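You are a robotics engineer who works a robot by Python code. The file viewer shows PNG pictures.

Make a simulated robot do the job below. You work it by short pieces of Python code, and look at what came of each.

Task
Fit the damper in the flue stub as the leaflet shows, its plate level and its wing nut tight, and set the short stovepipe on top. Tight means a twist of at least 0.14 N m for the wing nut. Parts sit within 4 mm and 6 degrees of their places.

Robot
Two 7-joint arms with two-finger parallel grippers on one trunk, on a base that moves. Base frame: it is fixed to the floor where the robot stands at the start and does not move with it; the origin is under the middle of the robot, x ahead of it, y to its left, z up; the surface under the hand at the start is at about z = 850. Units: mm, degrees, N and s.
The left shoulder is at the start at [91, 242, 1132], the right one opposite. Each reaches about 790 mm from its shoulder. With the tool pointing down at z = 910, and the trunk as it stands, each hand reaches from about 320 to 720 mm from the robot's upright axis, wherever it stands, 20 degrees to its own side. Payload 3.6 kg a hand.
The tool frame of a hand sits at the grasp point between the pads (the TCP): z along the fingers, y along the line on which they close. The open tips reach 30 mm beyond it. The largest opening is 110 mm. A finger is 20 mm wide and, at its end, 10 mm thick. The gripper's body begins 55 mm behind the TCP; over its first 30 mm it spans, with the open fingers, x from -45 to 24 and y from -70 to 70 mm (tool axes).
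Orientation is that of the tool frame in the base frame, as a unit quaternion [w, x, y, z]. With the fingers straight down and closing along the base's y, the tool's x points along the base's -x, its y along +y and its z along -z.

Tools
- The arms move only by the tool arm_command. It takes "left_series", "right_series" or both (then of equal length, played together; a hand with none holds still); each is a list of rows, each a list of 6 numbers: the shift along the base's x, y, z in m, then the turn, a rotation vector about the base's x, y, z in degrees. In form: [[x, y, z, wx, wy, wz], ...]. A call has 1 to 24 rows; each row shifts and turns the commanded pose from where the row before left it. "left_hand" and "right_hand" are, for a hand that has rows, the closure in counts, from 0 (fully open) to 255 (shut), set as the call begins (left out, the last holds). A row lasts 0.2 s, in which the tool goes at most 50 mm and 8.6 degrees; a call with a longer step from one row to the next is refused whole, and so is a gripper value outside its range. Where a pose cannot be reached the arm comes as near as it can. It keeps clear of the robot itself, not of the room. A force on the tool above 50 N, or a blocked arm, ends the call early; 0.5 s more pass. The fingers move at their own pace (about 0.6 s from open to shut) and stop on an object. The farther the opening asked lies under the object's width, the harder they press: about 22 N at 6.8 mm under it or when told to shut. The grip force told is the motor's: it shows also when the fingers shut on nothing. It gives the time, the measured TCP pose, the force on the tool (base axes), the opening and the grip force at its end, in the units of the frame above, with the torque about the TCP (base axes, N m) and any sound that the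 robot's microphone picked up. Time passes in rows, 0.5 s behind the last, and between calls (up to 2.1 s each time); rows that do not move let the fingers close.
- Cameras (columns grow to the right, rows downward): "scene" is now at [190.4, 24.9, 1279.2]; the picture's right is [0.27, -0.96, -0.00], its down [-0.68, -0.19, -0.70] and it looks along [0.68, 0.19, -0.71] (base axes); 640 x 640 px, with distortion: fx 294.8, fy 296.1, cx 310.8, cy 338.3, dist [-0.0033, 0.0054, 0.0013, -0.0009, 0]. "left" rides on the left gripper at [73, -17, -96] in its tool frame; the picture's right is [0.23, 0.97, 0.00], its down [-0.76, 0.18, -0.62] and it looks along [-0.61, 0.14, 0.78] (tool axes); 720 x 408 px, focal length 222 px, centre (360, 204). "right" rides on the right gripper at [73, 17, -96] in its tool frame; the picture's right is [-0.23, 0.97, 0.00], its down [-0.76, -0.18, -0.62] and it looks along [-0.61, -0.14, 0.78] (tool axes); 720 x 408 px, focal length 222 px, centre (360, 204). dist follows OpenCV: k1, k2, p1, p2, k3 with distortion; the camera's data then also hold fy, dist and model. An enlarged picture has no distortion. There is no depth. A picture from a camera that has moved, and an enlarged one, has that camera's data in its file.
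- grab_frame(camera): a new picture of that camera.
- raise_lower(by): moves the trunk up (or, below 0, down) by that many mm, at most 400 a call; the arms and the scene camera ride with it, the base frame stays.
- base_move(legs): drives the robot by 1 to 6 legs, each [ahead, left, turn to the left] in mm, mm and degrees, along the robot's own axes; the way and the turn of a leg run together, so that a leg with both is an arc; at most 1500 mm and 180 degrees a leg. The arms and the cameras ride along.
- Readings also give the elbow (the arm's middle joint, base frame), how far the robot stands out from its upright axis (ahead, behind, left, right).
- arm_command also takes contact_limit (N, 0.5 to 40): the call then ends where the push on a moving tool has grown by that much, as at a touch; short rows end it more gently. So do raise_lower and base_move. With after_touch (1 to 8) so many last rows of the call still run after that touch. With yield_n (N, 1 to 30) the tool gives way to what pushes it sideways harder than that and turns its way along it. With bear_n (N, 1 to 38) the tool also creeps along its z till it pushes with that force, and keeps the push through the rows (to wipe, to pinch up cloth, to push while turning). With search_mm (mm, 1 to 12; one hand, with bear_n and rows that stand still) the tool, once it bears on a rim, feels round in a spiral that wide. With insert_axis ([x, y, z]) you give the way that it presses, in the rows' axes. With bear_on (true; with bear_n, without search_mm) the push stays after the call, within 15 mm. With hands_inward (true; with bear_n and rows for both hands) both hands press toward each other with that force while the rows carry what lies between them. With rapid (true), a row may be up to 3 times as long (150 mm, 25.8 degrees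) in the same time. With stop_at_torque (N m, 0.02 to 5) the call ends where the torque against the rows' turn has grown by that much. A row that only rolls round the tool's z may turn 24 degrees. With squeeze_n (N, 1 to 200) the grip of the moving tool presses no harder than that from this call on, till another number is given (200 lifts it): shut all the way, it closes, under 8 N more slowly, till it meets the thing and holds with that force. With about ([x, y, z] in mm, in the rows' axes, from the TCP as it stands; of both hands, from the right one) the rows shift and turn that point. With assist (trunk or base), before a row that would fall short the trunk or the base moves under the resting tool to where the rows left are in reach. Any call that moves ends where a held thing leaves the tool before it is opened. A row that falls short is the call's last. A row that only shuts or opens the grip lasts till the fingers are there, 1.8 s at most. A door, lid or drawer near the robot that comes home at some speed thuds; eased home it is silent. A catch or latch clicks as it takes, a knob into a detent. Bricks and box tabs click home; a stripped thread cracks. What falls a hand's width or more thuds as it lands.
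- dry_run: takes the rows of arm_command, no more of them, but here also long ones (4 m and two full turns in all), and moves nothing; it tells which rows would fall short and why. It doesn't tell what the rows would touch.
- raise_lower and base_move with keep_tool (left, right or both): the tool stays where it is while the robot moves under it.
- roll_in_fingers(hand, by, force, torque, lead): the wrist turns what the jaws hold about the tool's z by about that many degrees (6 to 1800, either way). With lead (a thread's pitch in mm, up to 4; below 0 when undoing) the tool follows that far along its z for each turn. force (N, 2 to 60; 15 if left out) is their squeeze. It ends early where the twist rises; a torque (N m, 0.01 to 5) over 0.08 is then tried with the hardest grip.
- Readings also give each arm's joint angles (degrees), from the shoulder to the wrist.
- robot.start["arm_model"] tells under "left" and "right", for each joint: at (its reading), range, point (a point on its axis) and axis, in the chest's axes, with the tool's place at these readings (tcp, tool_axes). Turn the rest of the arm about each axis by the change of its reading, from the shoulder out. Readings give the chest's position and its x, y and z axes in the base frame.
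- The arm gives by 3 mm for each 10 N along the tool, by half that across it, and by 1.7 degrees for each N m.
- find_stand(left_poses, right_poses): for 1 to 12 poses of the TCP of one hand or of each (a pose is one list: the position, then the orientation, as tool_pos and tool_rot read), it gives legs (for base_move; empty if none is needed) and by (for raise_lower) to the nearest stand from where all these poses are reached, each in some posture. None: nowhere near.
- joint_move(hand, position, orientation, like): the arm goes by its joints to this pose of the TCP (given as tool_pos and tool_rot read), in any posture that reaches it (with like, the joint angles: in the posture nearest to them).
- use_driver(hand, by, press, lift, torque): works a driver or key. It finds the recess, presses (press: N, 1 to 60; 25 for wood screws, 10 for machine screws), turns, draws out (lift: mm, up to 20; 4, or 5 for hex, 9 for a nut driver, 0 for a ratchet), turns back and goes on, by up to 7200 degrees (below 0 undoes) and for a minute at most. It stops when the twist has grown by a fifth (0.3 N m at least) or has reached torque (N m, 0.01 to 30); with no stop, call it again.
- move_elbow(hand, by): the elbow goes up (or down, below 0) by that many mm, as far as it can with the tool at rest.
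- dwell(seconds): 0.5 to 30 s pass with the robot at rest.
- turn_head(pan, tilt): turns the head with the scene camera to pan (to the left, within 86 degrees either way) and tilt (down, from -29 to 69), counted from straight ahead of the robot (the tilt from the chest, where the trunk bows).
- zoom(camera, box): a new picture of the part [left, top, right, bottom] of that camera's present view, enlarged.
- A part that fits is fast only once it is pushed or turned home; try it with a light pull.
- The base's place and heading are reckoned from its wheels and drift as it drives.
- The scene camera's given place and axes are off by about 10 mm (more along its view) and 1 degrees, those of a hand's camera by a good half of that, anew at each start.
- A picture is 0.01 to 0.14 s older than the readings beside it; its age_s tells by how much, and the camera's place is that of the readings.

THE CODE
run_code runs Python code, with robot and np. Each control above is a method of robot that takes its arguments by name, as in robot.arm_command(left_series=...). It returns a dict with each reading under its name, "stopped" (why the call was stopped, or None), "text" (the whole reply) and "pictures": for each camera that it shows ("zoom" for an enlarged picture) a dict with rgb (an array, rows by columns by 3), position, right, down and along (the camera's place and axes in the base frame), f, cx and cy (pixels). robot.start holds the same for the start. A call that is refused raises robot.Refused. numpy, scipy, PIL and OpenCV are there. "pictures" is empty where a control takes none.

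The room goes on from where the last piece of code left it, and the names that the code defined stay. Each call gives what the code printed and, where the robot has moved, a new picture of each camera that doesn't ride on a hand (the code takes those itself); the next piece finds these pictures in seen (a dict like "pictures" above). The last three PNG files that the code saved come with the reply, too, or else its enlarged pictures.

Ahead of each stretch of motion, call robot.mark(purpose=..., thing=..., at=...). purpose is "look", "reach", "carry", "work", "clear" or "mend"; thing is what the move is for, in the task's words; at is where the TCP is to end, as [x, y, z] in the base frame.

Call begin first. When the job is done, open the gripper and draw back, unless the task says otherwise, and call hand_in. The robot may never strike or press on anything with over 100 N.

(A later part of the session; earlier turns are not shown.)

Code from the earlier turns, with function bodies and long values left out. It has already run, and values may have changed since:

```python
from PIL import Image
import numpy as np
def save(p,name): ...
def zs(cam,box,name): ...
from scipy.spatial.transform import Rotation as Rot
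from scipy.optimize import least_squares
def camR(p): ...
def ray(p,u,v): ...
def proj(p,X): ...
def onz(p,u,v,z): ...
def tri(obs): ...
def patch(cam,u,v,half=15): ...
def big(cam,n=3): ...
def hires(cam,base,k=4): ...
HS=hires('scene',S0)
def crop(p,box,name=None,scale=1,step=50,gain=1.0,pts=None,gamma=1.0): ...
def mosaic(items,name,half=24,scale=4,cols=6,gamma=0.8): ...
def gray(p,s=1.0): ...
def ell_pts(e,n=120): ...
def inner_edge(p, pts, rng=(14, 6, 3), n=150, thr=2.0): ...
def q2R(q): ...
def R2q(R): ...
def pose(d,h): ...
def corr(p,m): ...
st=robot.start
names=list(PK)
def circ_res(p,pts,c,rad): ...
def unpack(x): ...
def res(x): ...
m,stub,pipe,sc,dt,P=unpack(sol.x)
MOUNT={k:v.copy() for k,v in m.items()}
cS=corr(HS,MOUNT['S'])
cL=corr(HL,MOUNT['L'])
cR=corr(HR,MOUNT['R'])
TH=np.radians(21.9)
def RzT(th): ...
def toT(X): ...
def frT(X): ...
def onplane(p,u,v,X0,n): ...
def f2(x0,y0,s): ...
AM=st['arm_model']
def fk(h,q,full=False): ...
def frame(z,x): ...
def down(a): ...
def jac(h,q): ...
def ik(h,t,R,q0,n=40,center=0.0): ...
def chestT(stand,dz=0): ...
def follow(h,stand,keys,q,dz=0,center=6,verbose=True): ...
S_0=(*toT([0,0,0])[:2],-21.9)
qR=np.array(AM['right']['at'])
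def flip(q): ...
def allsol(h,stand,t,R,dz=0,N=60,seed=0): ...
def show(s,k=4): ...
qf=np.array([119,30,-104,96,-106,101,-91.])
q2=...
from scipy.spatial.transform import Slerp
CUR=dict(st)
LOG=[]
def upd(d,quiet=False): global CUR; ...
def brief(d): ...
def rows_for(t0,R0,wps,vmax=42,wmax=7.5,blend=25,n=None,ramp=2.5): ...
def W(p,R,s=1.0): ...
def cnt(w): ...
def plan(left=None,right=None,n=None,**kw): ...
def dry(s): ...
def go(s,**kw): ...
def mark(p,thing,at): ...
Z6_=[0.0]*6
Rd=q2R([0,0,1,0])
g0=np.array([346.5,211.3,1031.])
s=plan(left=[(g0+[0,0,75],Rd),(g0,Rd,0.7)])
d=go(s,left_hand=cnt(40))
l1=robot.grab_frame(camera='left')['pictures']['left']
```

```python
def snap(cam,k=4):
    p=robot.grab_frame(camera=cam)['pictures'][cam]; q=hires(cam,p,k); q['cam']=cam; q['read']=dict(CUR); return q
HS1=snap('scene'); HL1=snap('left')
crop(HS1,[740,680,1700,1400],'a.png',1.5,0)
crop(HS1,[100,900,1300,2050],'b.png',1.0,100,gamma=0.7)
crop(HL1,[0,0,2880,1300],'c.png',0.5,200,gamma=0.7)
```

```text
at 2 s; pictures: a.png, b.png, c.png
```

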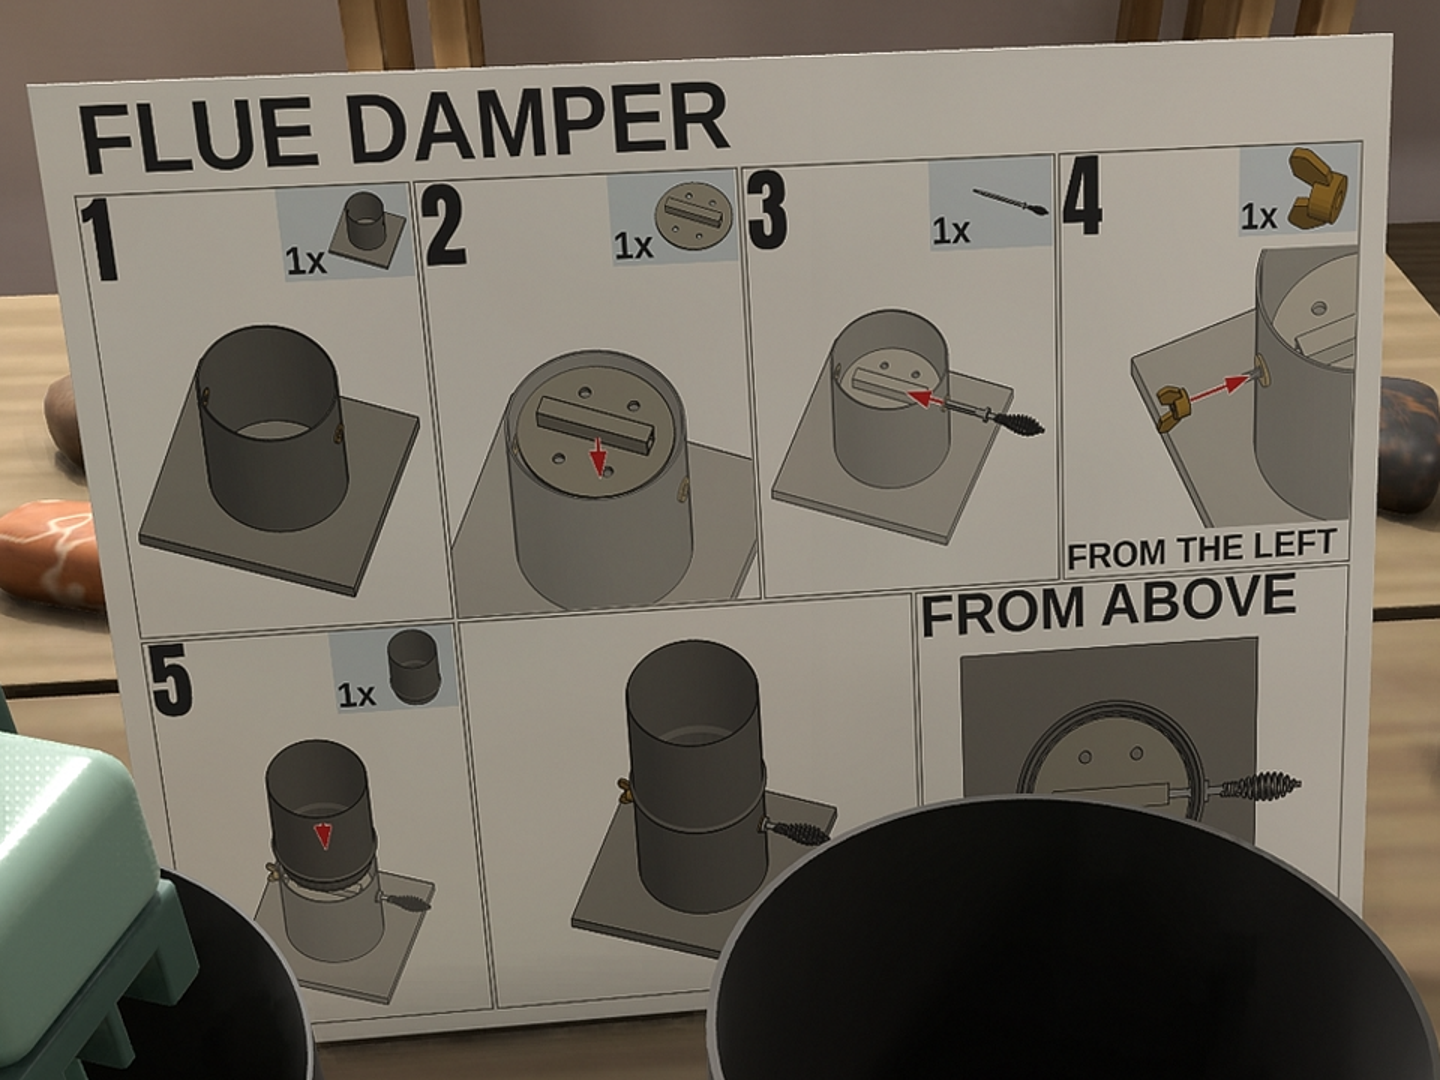

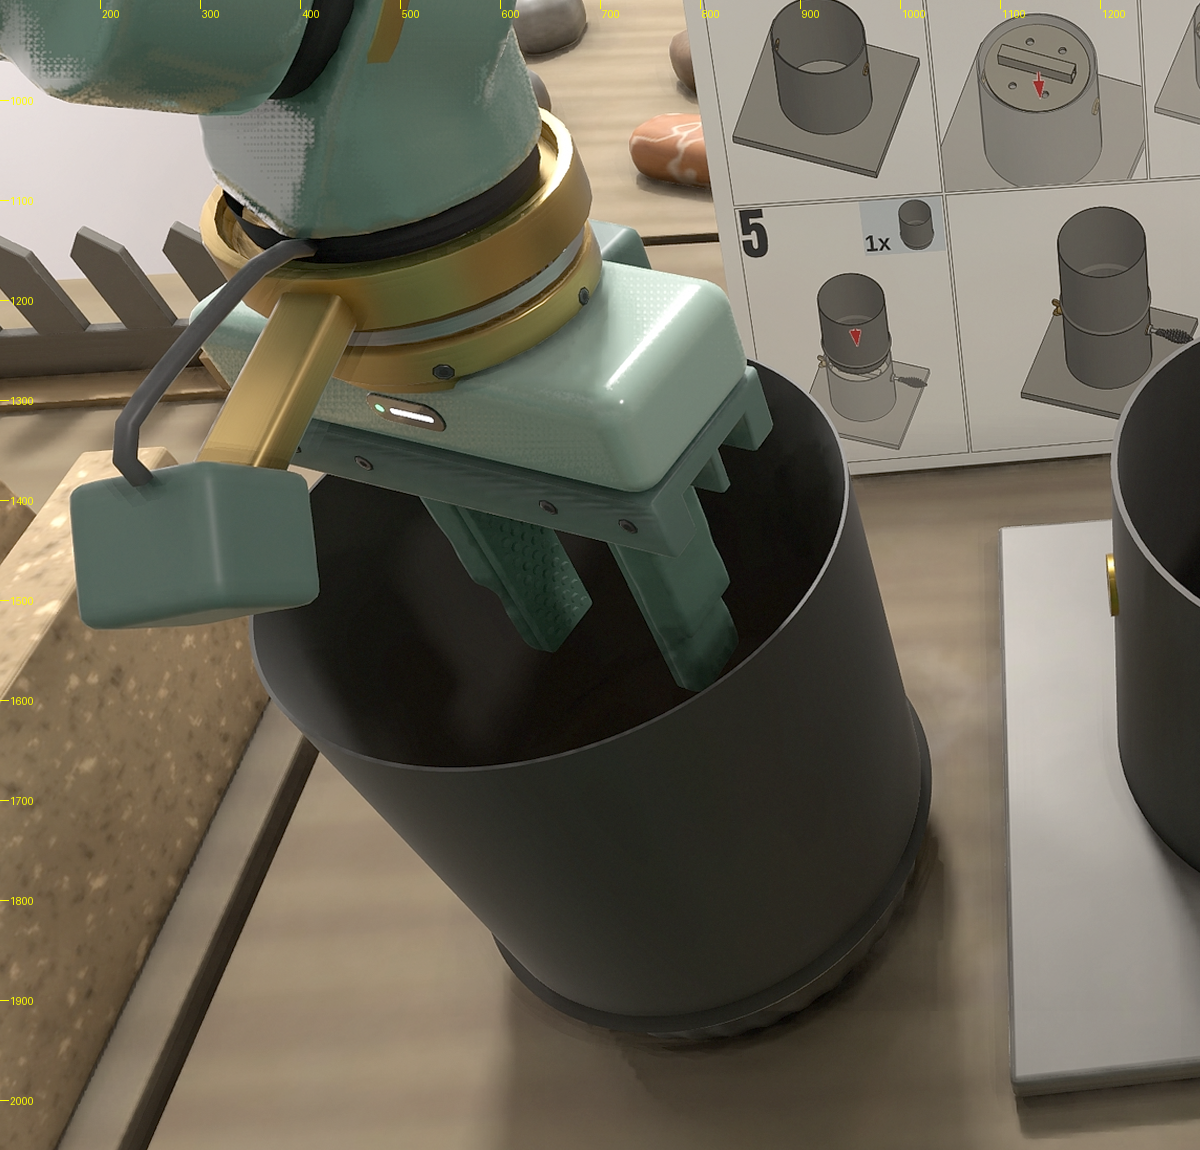

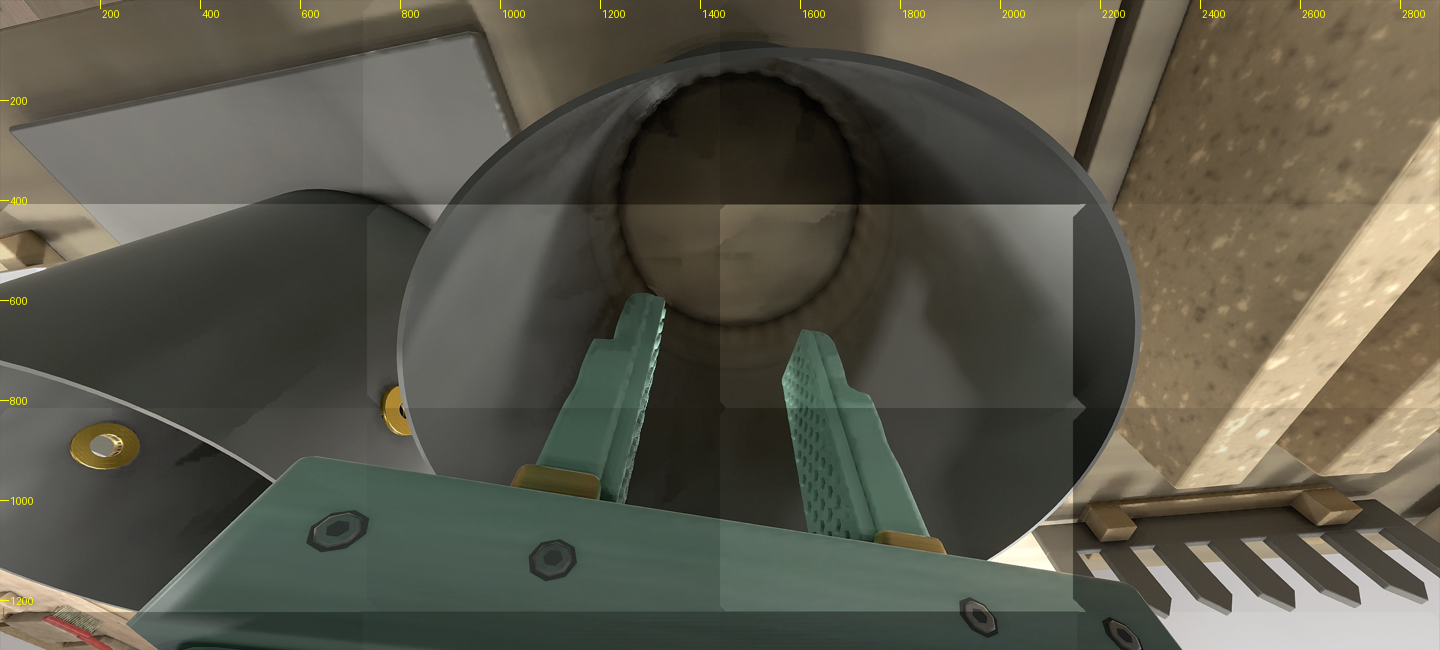

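```python
cS1=corr(HS1,MOUNT['S']); cL1=corr(HL1,MOUNT['L'])
ptsS=np.array([(357,1540),(400,1622),(540,1667),(700,1640),(850,1555),(925,1450),(945,1380),(915,1305)],float)
ptsL=np.array([(806,700),(880,440),(1100,215),(1500,112),(1900,190),(2200,400),(2270,640),(2170,930)],float)
for c_,pts in ((cS1,ptsS),(cL1,ptsL)):
    s_=least_squares(lambda x:circ_res(c_,pts,[x[0],x[1],1051.5],x[2]),[340,220,76]); print(s_.x,toT([*s_.x[:2],0]),s_.fun)
def circle(c,r,n=90):
    t=np.linspace(0,2*np.pi,n,endpoint=False); return np.array(c,float)+np.c_[r*np.cos(t),r*np.sin(t),0*t]
a=np.asarray(HS1['rgb']).astype(int); b=np.asarray(HS['rgb']).astype(int)
df=np.abs(a-b).mean(2); Image.fromarray(np.clip(df*4,0,255).astype(np.uint8)).crop((900,1000,2560,2200)).resize((830,600)).save('a.png')
print(toT(tri([(cL1,211,890),(cS,1636.5,1451),(cL,761,600.5)])[0]))
```

```text
[346.6  218.3   75.56] [-23.91 229.8    0.  ] [-0.39  0.27  0.17  0.04  0.31 -1.13  0.48  0.24]
[345.9  218.57  75.18] [-24.46 230.31   0.  ] [-0.38  0.18  0.86 -0.23 -1.04  0.38  0.35 -0.12]
[ -0.18 -74.09 973.34]
at 2 s; pictures: a.png
```

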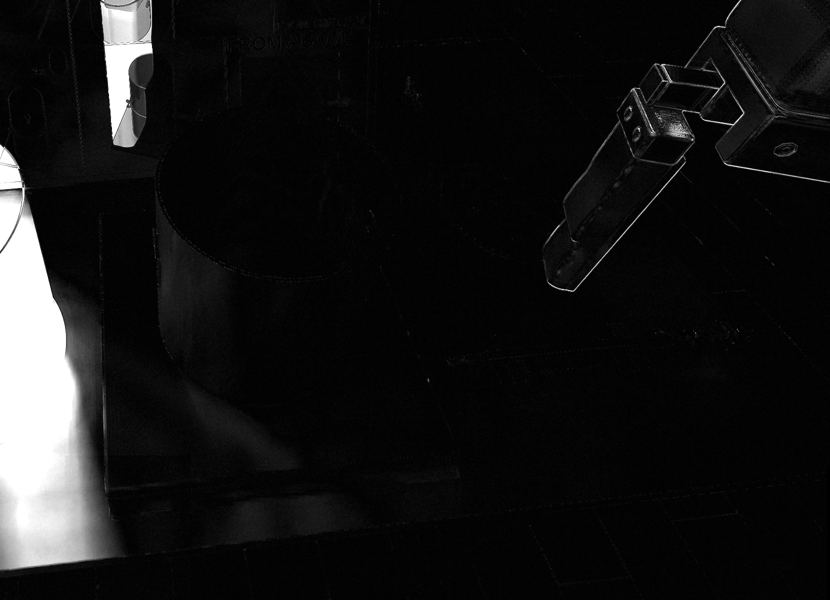

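```python
g0=np.array([346.4,141.9,1031.])
t0,_=pose(CUR,'left')
s=plan(left=[(np.array([346.3,208,1112]),Rd),(np.array([346.4,141.9,1112]),Rd),(g0,Rd,0.7)],ramp=2)
dry(s); print(np.round(np.cumsum(np.array(s['left_series'])[:,:3],0)*1000+CUR['left_tool_pos']))
mark('mend','short stovepipe',g0)
d=go(s)
l1=robot.grab_frame(camera='left')['pictures']['left']; save(l1,'a.png')
```

```text
8 rows: every row is in reach
[[ 346.  211. 1042.]
 [ 346.  209. 1074.]
 [ 346.  193. 1103.]
 [ 346.  163. 1108.]
 [ 346.  144. 1091.]
 [ 346.  142. 1062.]
 [ 346.  142. 1039.]
 [ 346.  142. 1031.]]
t 4.0 stop None
 l T[ -51.4  159.3 1032.9] z[-0.  0. -1.] x[-0.93  0.37  0.  ] F[0.2 0.2 0. ] M[ 0.    0.   -0.02] w40.5 g0.0 q[ 130   42  -99  134  143 -100  120]
 r T[-142.4 -141.6 1120.7] z[ 0. -0. -1.] x[-0.93  0.37 -0.  ] F[-0.3  0.7  0. ] M[-0.   -0.01  0.  ] w109.9 g0.1 q[ 130   46  -85  122 -103  125 -144] ["left joints allow a turn about the tool's z of: [330.0, -90.0]"]
at 4 s; pictures: scene, a.png
```

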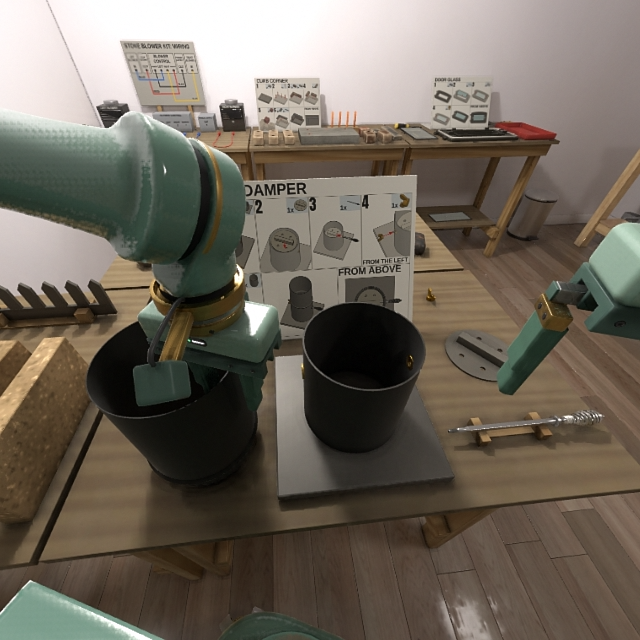

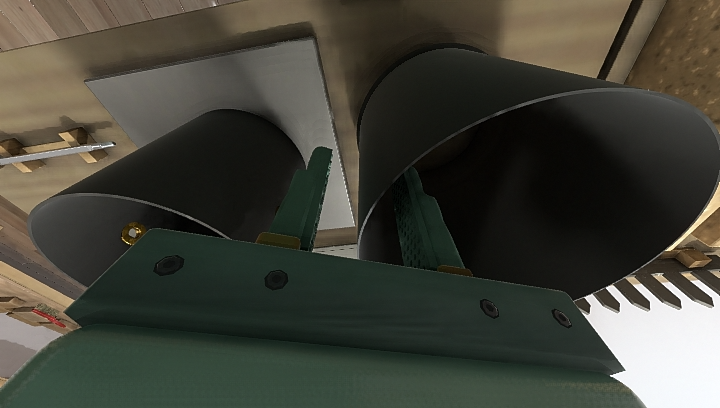

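```python
HL2=snap('left')
d=upd(robot.arm_command(left_series=[Z6_]*2,left_hand=255))
t0,_=pose(CUR,'left'); ZG=t0[2]
mark('carry','short stovepipe',t0+[0,0,25])
d=upd(robot.arm_command(left_series=[[0,0,0.004,0,0,0],[0,0,0.009,0,0,0],[0,0,0.009,0,0,0],[0,0,0.003,0,0,0]]))
l1=robot.grab_frame(camera='left')['pictures']['left']; save(l1,'a.png')
```

```text
t 4.7 stop None
 l T[ -51.3  159.6 1032.4] z[ 0.01 -0.   -1.  ] x[-0.93  0.37 -0.01] F[ 0.   1.2 -0.1] M[-0.04  0.03  0.08] w2.8 g22.2 q[ 130   42  -99  134  143 -100  120]
 r T[-142.4 -141.4 1120.7] z[ 0.  0. -1.] x[-0.93  0.37  0.  ] F[-0.6  0.4 -0.8] M[-0.   -0.01  0.01] w109.9 g0.1 q[ 130   46  -85  122 -103  125 -144] ["left joints allow a turn about the tool's z of: [330.0, -90.0]"]
t 5.8 stop None
 l T[ -51.6  158.  1057.1] z[ 0.   -0.01 -1.  ] x[-0.93  0.37 -0.  ] F[ 0.   1.2 -5. ] M[-0.35  0.18  0.01] w2.8 g21.8 q[ 133   42  -98  132  148 -102  119]
 r T[-142.1 -141.5 1120.6] z[ 0.  0. -1.] x[-0.93  0.37  0.  ] F[-0.3 -0.8  0.3] M[0.01 0.02 0.02] w109.9 g0.1 q[ 130   46  -85  122 -103  125 -144] ["left joints allow a turn about the tool's z of: [320.0, -90.0]"]
at 6 s; pictures: scene, a.png
```

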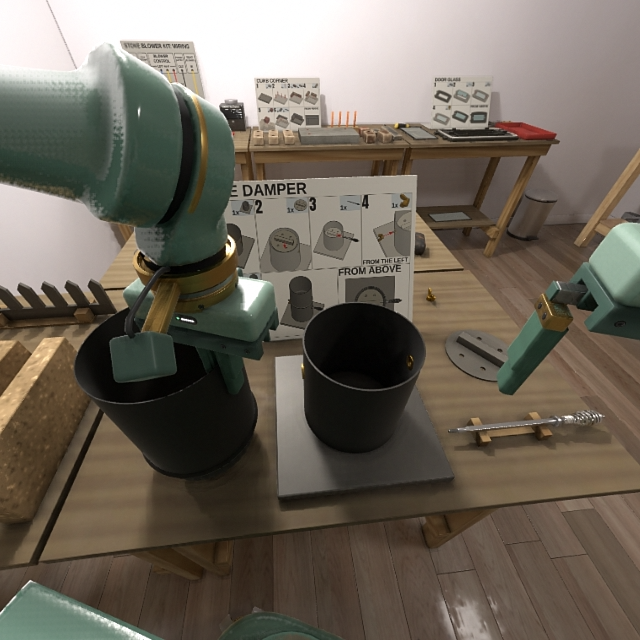

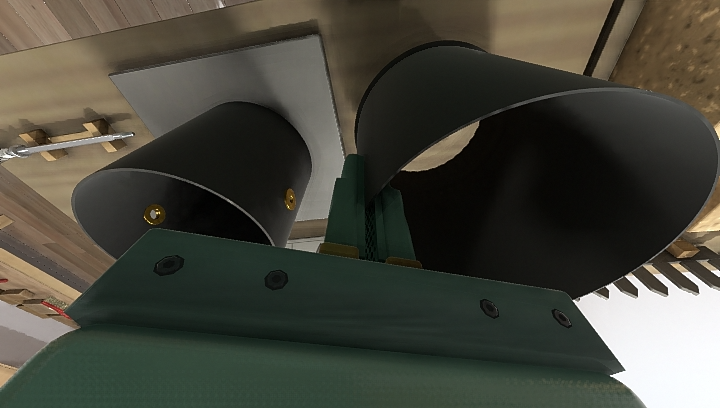

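```python
HL3=snap('left')
t0,R0_=pose(CUR,'left'); p0=toT(t0); print(p0)
RdT=RzT(TH).T@Rd
s=plan(left=[W([50,262,1057],RdT),W([160,273,1052],RdT),W([161,273,1040],RdT,0.5)],vmax=36)
dry(s); print(np.round(toT(np.cumsum(np.array(s['left_series'])[:,:3],0)*1000+t0)))
mark('carry','short stovepipe',frT([161,273,1032]))
d=go(s)
d=upd(robot.arm_command(left_series=[[0,0,-0.003,0,0,0]]*4,contact_limit=4))
l1=robot.grab_frame(camera='left')['pictures']['left']; save(l1,'a.png')
```

```text
[ -51.57  158.04 1057.1 ]
10 rows: every row is in reach
[[ -46.  164. 1057.]
 [ -30.  180. 1057.]
 [  -6.  205. 1057.]
 [  20.  231. 1057.]
 [  49.  252. 1057.]
 [  82.  264. 1055.]
 [ 119.  269. 1054.]
 [ 146.  272. 1049.]
 [ 159.  273. 1044.]
 [ 161.  273. 1040.]]
t 8.8 stop None
 l T[ 162.1  274.8 1039.4] z[ 0.01  0.01 -1.  ] x[-0.93  0.38 -0.  ] F[ 0.3  0.6 -4.6] M[-0.36  0.18 -0.07] w2.8 g21.9 q[ 123   59 -100  100  142 -119   81]
 r T[-143.5 -142.7 1120.6] z[ 0.  0. -1.] x[-0.93  0.37  0.  ] F[-0.8  0.4  0.8] M[ 0.02  0.01 -0.01] w109.9 g0.2 q[ 130   46  -85  122 -103  125 -144] ["left joints allow a turn about the tool's z of: [280.0, -110.0]"]
t 10.3 stop stopped in row 4 (left hand): the force on the tool changed by as much as was asked; the commanded pose now lies on the row's line, as far along as the tool got
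 l T[ 160.9  273.1 1031. ] z[ 0.01  0.01 -1.  ] x[-0.93  0.38 -0.  ] F[-0.9  1.1 -3.5] M[-0.3   0.1  -0.02] w2.8 g22.0 q[ 122   59 -100  101  141 -117   81]
 r T[-143.8 -142.7 1120.6] z[ 0.  0. -1.] x[-0.93  0.37  0.  ] F[-0.1 -0.7  0. ] M[-0.01  0.03  0.02] w109.9 g0.0 q[ 130   46  -85  122 -103  125 -144] ["left joints allow a turn about the tool's z of: [280.0, -110.0]", "stopped in row 4 (left hand): the force on the tool changed by as much as was asked; the commanded pose now lies on the row's line, as far along as the tool got"]
at 10 s; pictures: scene, a.png
```

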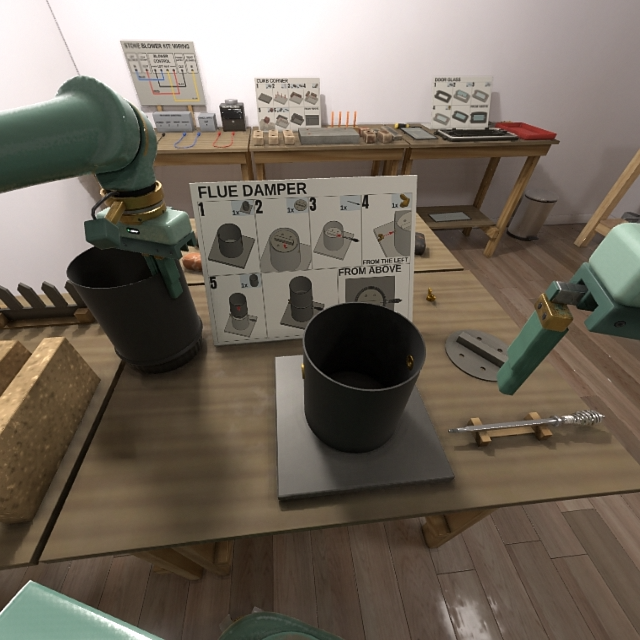

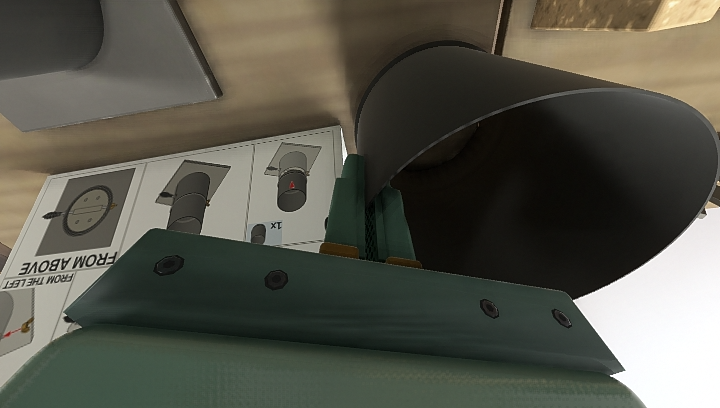

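```python
HL4=snap('left')
s=plan(left=[W([161,273,1105],RdT),W([40,250,1150],RdT)],vmax=42)
s['left_series']=[Z6_]+s['left_series']
dry(s); print(np.round(toT(np.cumsum(np.array(s['left_series'])[:,:3],0)*1000+pose(CUR,'left')[0])))
mark('clear','short stovepipe',frT([40,250,1150]))
d=go(s,left_hand=cnt(45))
qn=np.array(CUR['left_joint angles'])
SB=(-425,-330,-15)
def jpath(h,stand,qa,qb,n=12,dz=0):
    c,CR=chestT(stand,dz)
    for s_ in np.linspace(0,1,n):
        t,R,Pp=fk(h,qa+(qb-qa)*s_,True); t=c+CR@t; R=CR@R
        print(np.round(t),'tip',np.round(t+30*R[:,2]),'cam',np.round(t+R@[85,-17 if h=='left' else 17,-105]),'wrist',np.round(c+CR@Pp[5]))
qb=follow('left',SB,[('ovplate',[102,-286,1010],down(215.3))],qf)
jpath('left',SB,qn,qb)
```

```text
8 rows: left hand would fall short: row 8 (row 8: joint 1, 5 at its end (1 is at the shoulder); short by 12.0 mm and 0.0 degrees; another posture of the arm reaches the last pose; with assist the robot looks for a place from which the rows are in reach)
[[ 161.  273. 1031.]
 [ 161.  273. 1041.]
 [ 159.  273. 1067.]
 [ 144.  270. 1099.]
 [ 113.  264. 1122.]
 [  74.  257. 1137.]
 [  49.  252. 1147.]
 [  40.  250. 1150.]]
t 12.7 stop None
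 l T[  51.   253.4 1143. ] z[ 0.01 -0.01 -1.  ] x[-0.93  0.38 -0.01] F[ 1.1  0.2 -0.3] M[-0.03  0.02 -0.01] w45.4 g0.1 q[ 169   49 -135  114  164 -106   81]
 r T[-143.1 -142.5 1120.3] z[ 0.  0. -1.] x[-0.93  0.37  0.  ] F[-0.9 -0.3 -1.8] M[ 0.    0.01 -0.01] w109.9 g0.2 q[ 130   46  -85  122 -103  124 -144] ['left hand out of reach, approached as far as the arm can: row 8 (row 8: joint 1, 5 at its end (1 is at the shoulder); short by 12.0 mm and 1.0 degrees)', "left joints allow a turn about the tool's z of: [260.0, -90.0]"]
ovplate    [ 121   40 -104  104 -108  103 -100] err 0/0 elbow [   8.  -12. 1214.] reach 417
[  36. -177. 1146.] tip [  36. -177. 1116.] cam [ -51. -171. 1250.] wrist [  34. -177. 1336.]
[ 106. -208. 1149.] tip [ 116. -211. 1121.] cam [  -7. -174. 1217.] wrist [  43. -188. 1327.]
[ 165. -247. 1173.] tip [ 184. -255. 1150.] cam [  50. -179. 1197.] wrist [  51. -199. 1317.]
[ 199. -296. 1211.] tip [ 221. -309. 1196.] cam [ 111. -192. 1198.] wrist [  59. -210. 1306.]
[ 198. -348. 1246.] tip [ 219. -368. 1238.] cam [ 162. -219. 1220.] wrist [  66. -221. 1295.]
[ 166. -395. 1262.] tip [ 181. -421. 1258.] cam [ 187. -261. 1254.] wrist [  73. -231. 1283.]
[ 118. -426. 1248.] tip [ 124. -455. 1244.] cam [ 179. -309. 1282.] wrist [  79. -241. 1270.]
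[  72. -433. 1205.] tip [  70. -462. 1196.] cam [ 144. -352. 1287.] wrist [  84. -251. 1257.]
[  46. -417. 1144.] tip [  39. -441. 1128.] cam [  99. -380. 1264.] wrist [  90. -261. 1243.]
[  46. -380. 1083.] tip [  38. -398. 1060.] cam [  61. -386. 1218.] wrist [  94. -270. 1229.]
[  68. -334. 1036.] tip [  64. -342. 1007.] cam [  43. -373. 1163.] wrist [  98. -278. 1215.]
[ 102. -286. 1010.] tip [ 102. -286.  980.] cam [  42. -349. 1115.] wrist [ 102. -286. 1200.]
at 13 s; pictures: scene, 166_zoom.png, 167_zoom.png, 168_zoom.png
```

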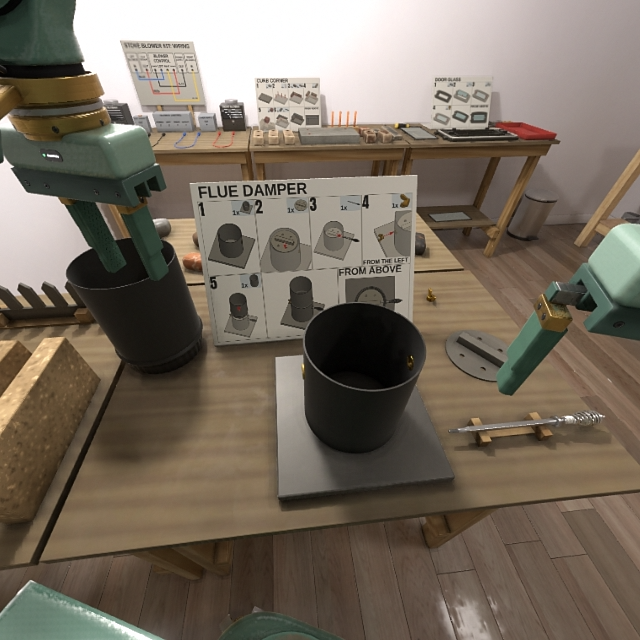

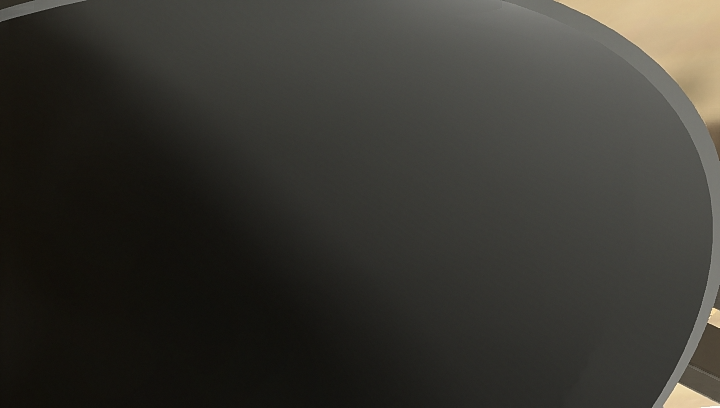

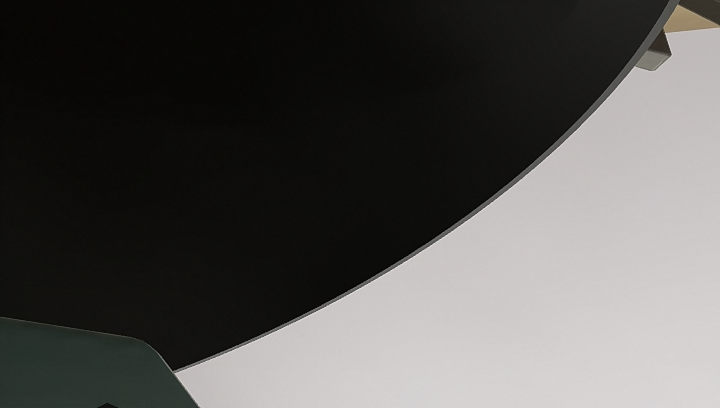

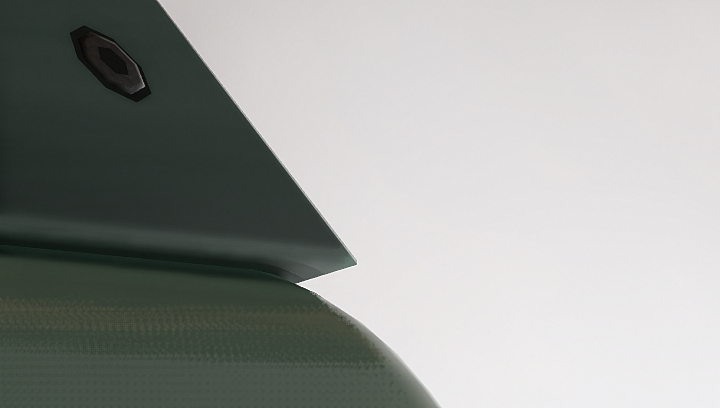

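```python
def leg_to(cur,tgt):
    dth=tgt[2]-cur[2]; d=RzT(np.radians(cur[2]+dth/2)).T@np.array([tgt[0]-cur[0],tgt[1]-cur[1],0])
    k=1/np.sinc(dth/360); return [float(d[0]*k),float(d[1]*k),float(dth)]
lg=leg_to(S_0,SB); print(lg)
mark('reach','damper plate',frT([36,-177,1146]))
d=upd(robot.base_move(legs=[lg])); print(d['robot x, y, heading'],d['chest position'],d['chest axes'],toT([*d['robot x, y, heading'][:2],0]))
d=upd(robot.turn_head(pan=42,tilt=46)); print(d['head pan, tilt'])
```

```text
[155.89529583294777, -461.19545487933686, 6.899999999999999]
t 16.0 stop None
 l T[  31.1 -191.1 1143.9] z[ 0.01 -0.   -1.  ] x[-0.96  0.26 -0.01] F[-0.1 -0.6 -0.1] M[-0.02  0.03  0.01] w45.4 g0.0 q[ 169   49 -134  114  164 -106   81]
 r T[-111.8 -606.2 1121.3] z[-0.  0. -1.] x[-0.97  0.26  0.  ] F[ 1.6  0.1 -0.7] M[0.   0.   0.01] w109.9 g0.1 q[ 130   46  -85  122 -103  124 -144] 
[183.3, -464.0, 7.0] [256.2, -456.6, 1135.3] [[0.9729, 0.1182, -0.1989], [-0.1205, 0.9927, 0.0004], [0.1975, 0.0236, 0.98]] [-429.92 -342.35    0.  ]
t 17.3 stop None
 l T[  30.2 -188.6 1145. ] z[ 0.01 -0.   -1.  ] x[-0.96  0.26 -0.01] F[-0.9 -0.7 -0.2] M[-0.02 -0.    0.  ] w45.4 g0.1 q[ 169   49 -134  114  164 -106   81]
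 r T[-113.  -604.9 1121.4] z[-0.  0. -1.] x[-0.97  0.26  0.  ] F[-0.3  0.1 -0.3] M[ 0.01 -0.01 -0.01] w109.9 g0.2 q[ 130   46  -85  122 -103  124 -144] 
[42.0, 46.1]
at 17 s; pictures: scene
```

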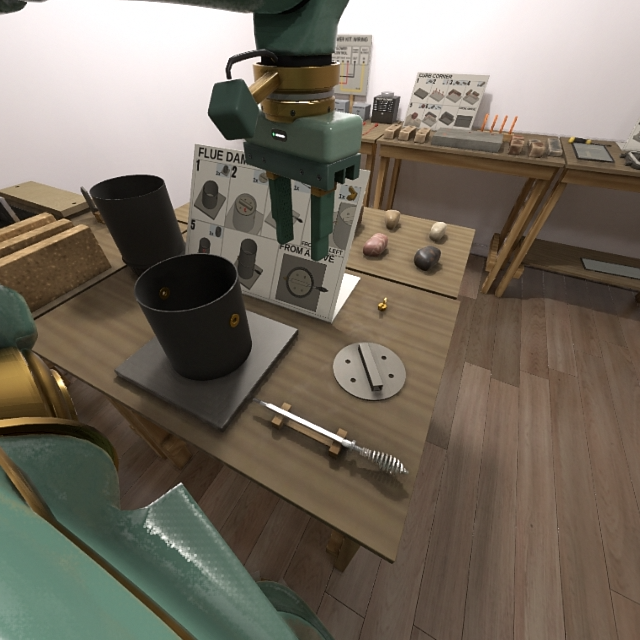

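```python
def gos(s,**kw):
    t=robot.dry_run(**s)['text']
    if 'every row is in reach' not in t: print('NOT RUN:',t); return None
    return go(s,**kw)
HS5=snap('scene'); HL5=snap('left'); HR5=snap('right')
MK={'scene':'S','left':'L','right':'R'}
def cc(p): return corr(p,MOUNT[MK[p['cam']]])
PT={k:toT(X) for k,X in zip(names,P)}
PT['FL']=np.array([-122.5,122.5,865.9]);PT['BR']=np.array([123,-123,865.9]);PT['nut']=np.array([282,-252,863.5]);PT['bLin']=np.array([0,74,973.6]);PT['bRout']=np.array([0,-80,973.6]);PT['bLout']=np.array([0,80,973.6])
def over(p,box,name,scale=1,gamma=0.8,extra=None,step=100):
    X=np.r_[np.array(list(PT.values())),circle([0,0,1027.2],75,60)]
    if extra is not None: X=np.r_[X,extra]
    c=cc(p); X=frT(X); ok=((X-c['position'])@c['along'])>10
    crop(p,box,name,scale,step,pts=proj(c,X[ok]),gamma=gamma)
over(HS5,[400,950,1750,2000],'a.png',1.1)
over(HL5,[0,0,2880,1300],'b.png',0.5)
over(HR5,[0,0,2880,1300],'c.png',0.5)
```

```text
at 17 s; pictures: a.png, b.png, c.png
```

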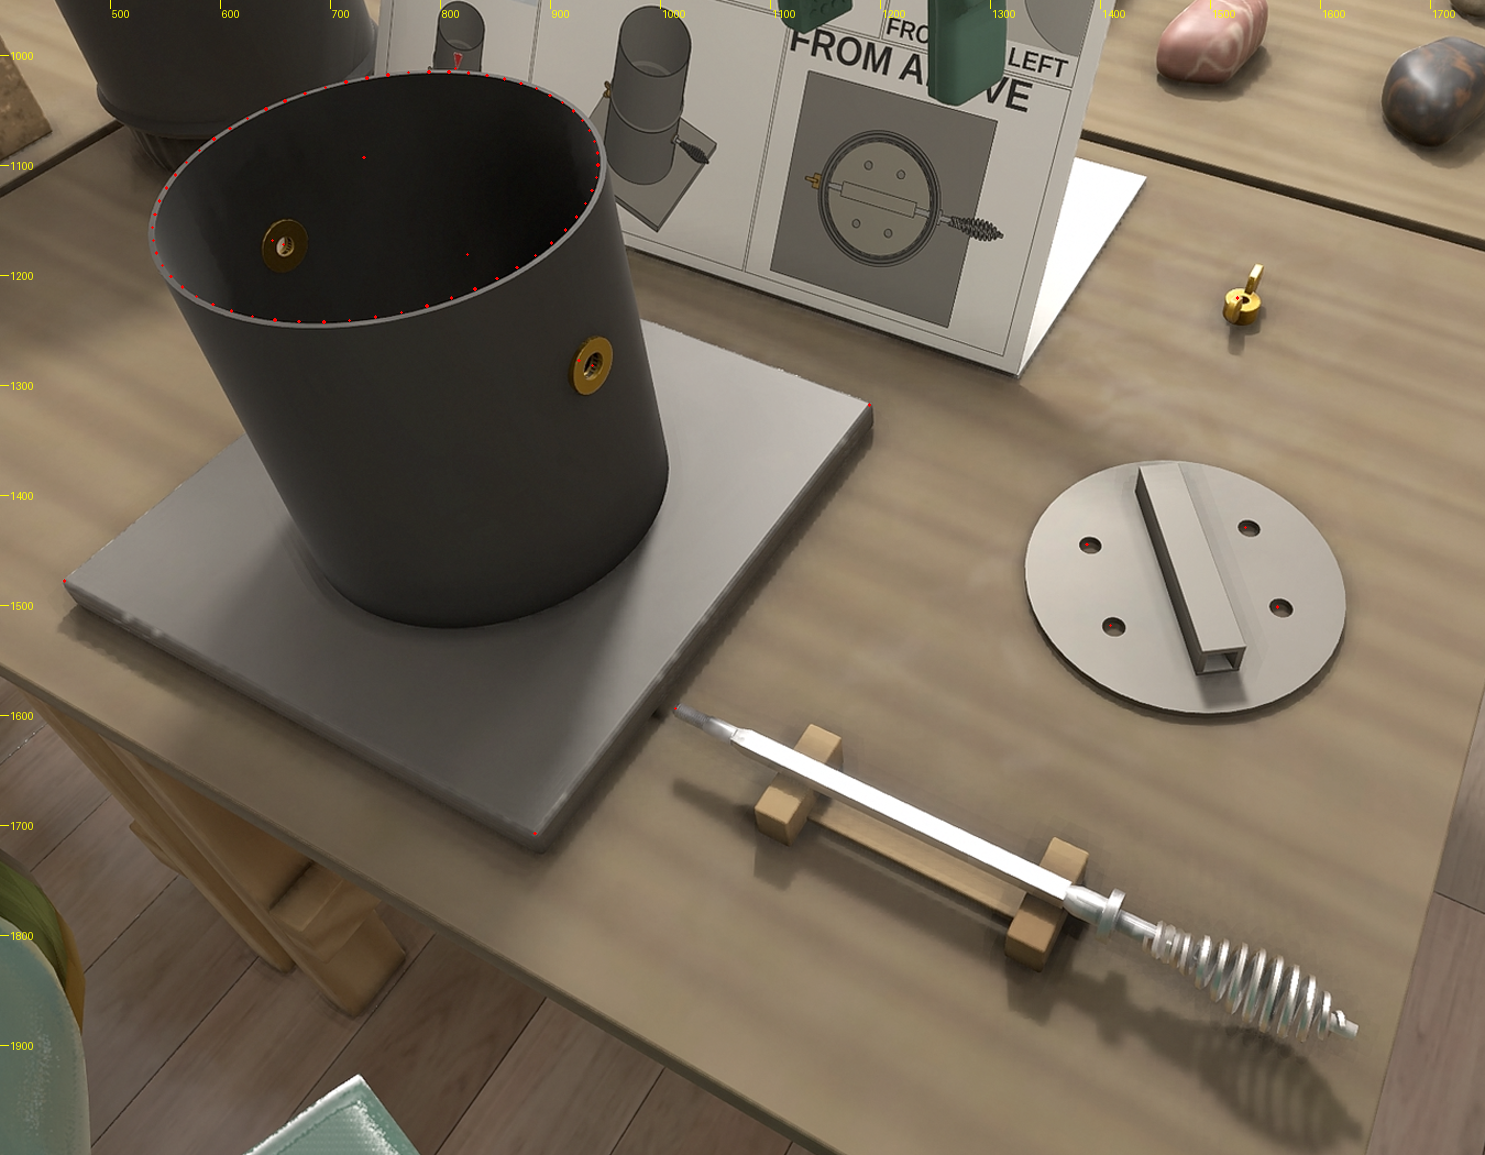

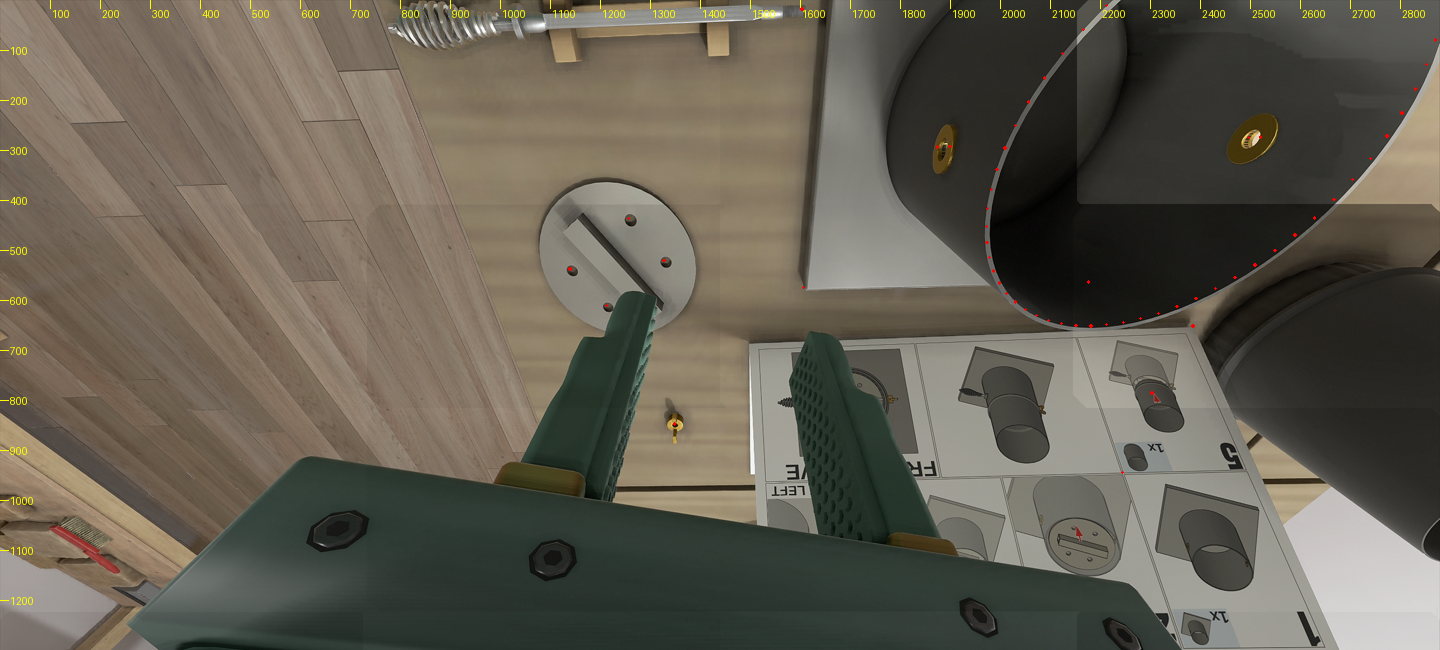

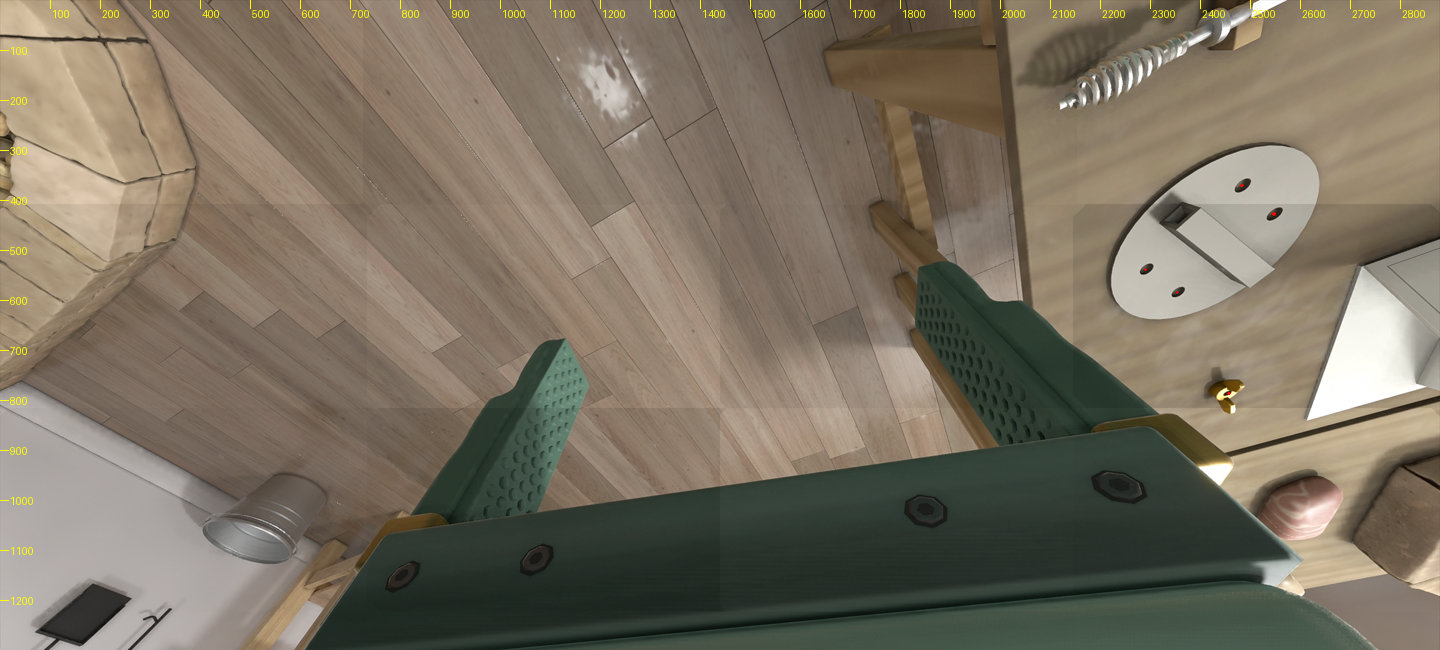

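```python
def zp(cam,box4):
    # box in 4x coordinates -> 6x-or-more zoom
    z=robot.zoom(camera=cam,box=[int(round(v/4)) for v in box4])['pictures']['zoom']; z['cam']=cam; z['read']=dict(CUR); return z
def multi(items,name,cols=2):
    ims=[crop(p,b,None,s_,stp,gamma=g_) for p,b,s_,stp,g_ in items]
    w=max(i.width for i in ims);h=max(i.height for i in ims);rows=(len(ims)+cols-1)//cols
    M=Image.new('RGB',(cols*(w+4),rows*(h+4)))
    for i,im in enumerate(ims): M.paste(im,((i%cols)*(w+4),(i//cols)*(h+4)))
    M.save(name)
multi([(HS5,[1460,1510,1560,1590],7,10,0.8),(HR5,[2310,380,2410,460],7,10,0.7),(HS5,[890,1245,990,1325],7,10,0.7),(HS5,[610,1135,710,1215],7,10,0.7)],'a.png')
multi([(HS5,[1480,1180,1580,1260],7,10,0.8),(HR5,[2400,750,2500,830],7,10,0.8),(HL5,[1300,810,1400,890],7,10,0.8),(HL5,[1810,240,1970,368],4.375,20,0.7)],'b.png')
multi([(HS5,[1340,1720,1650,1910],4.2,20,0.9),(HL5,[760,0,1120,130],3.6,20,0.9)],'c.png',1)
```

```text
at 17 s; pictures: a.png, b.png, c.png
```

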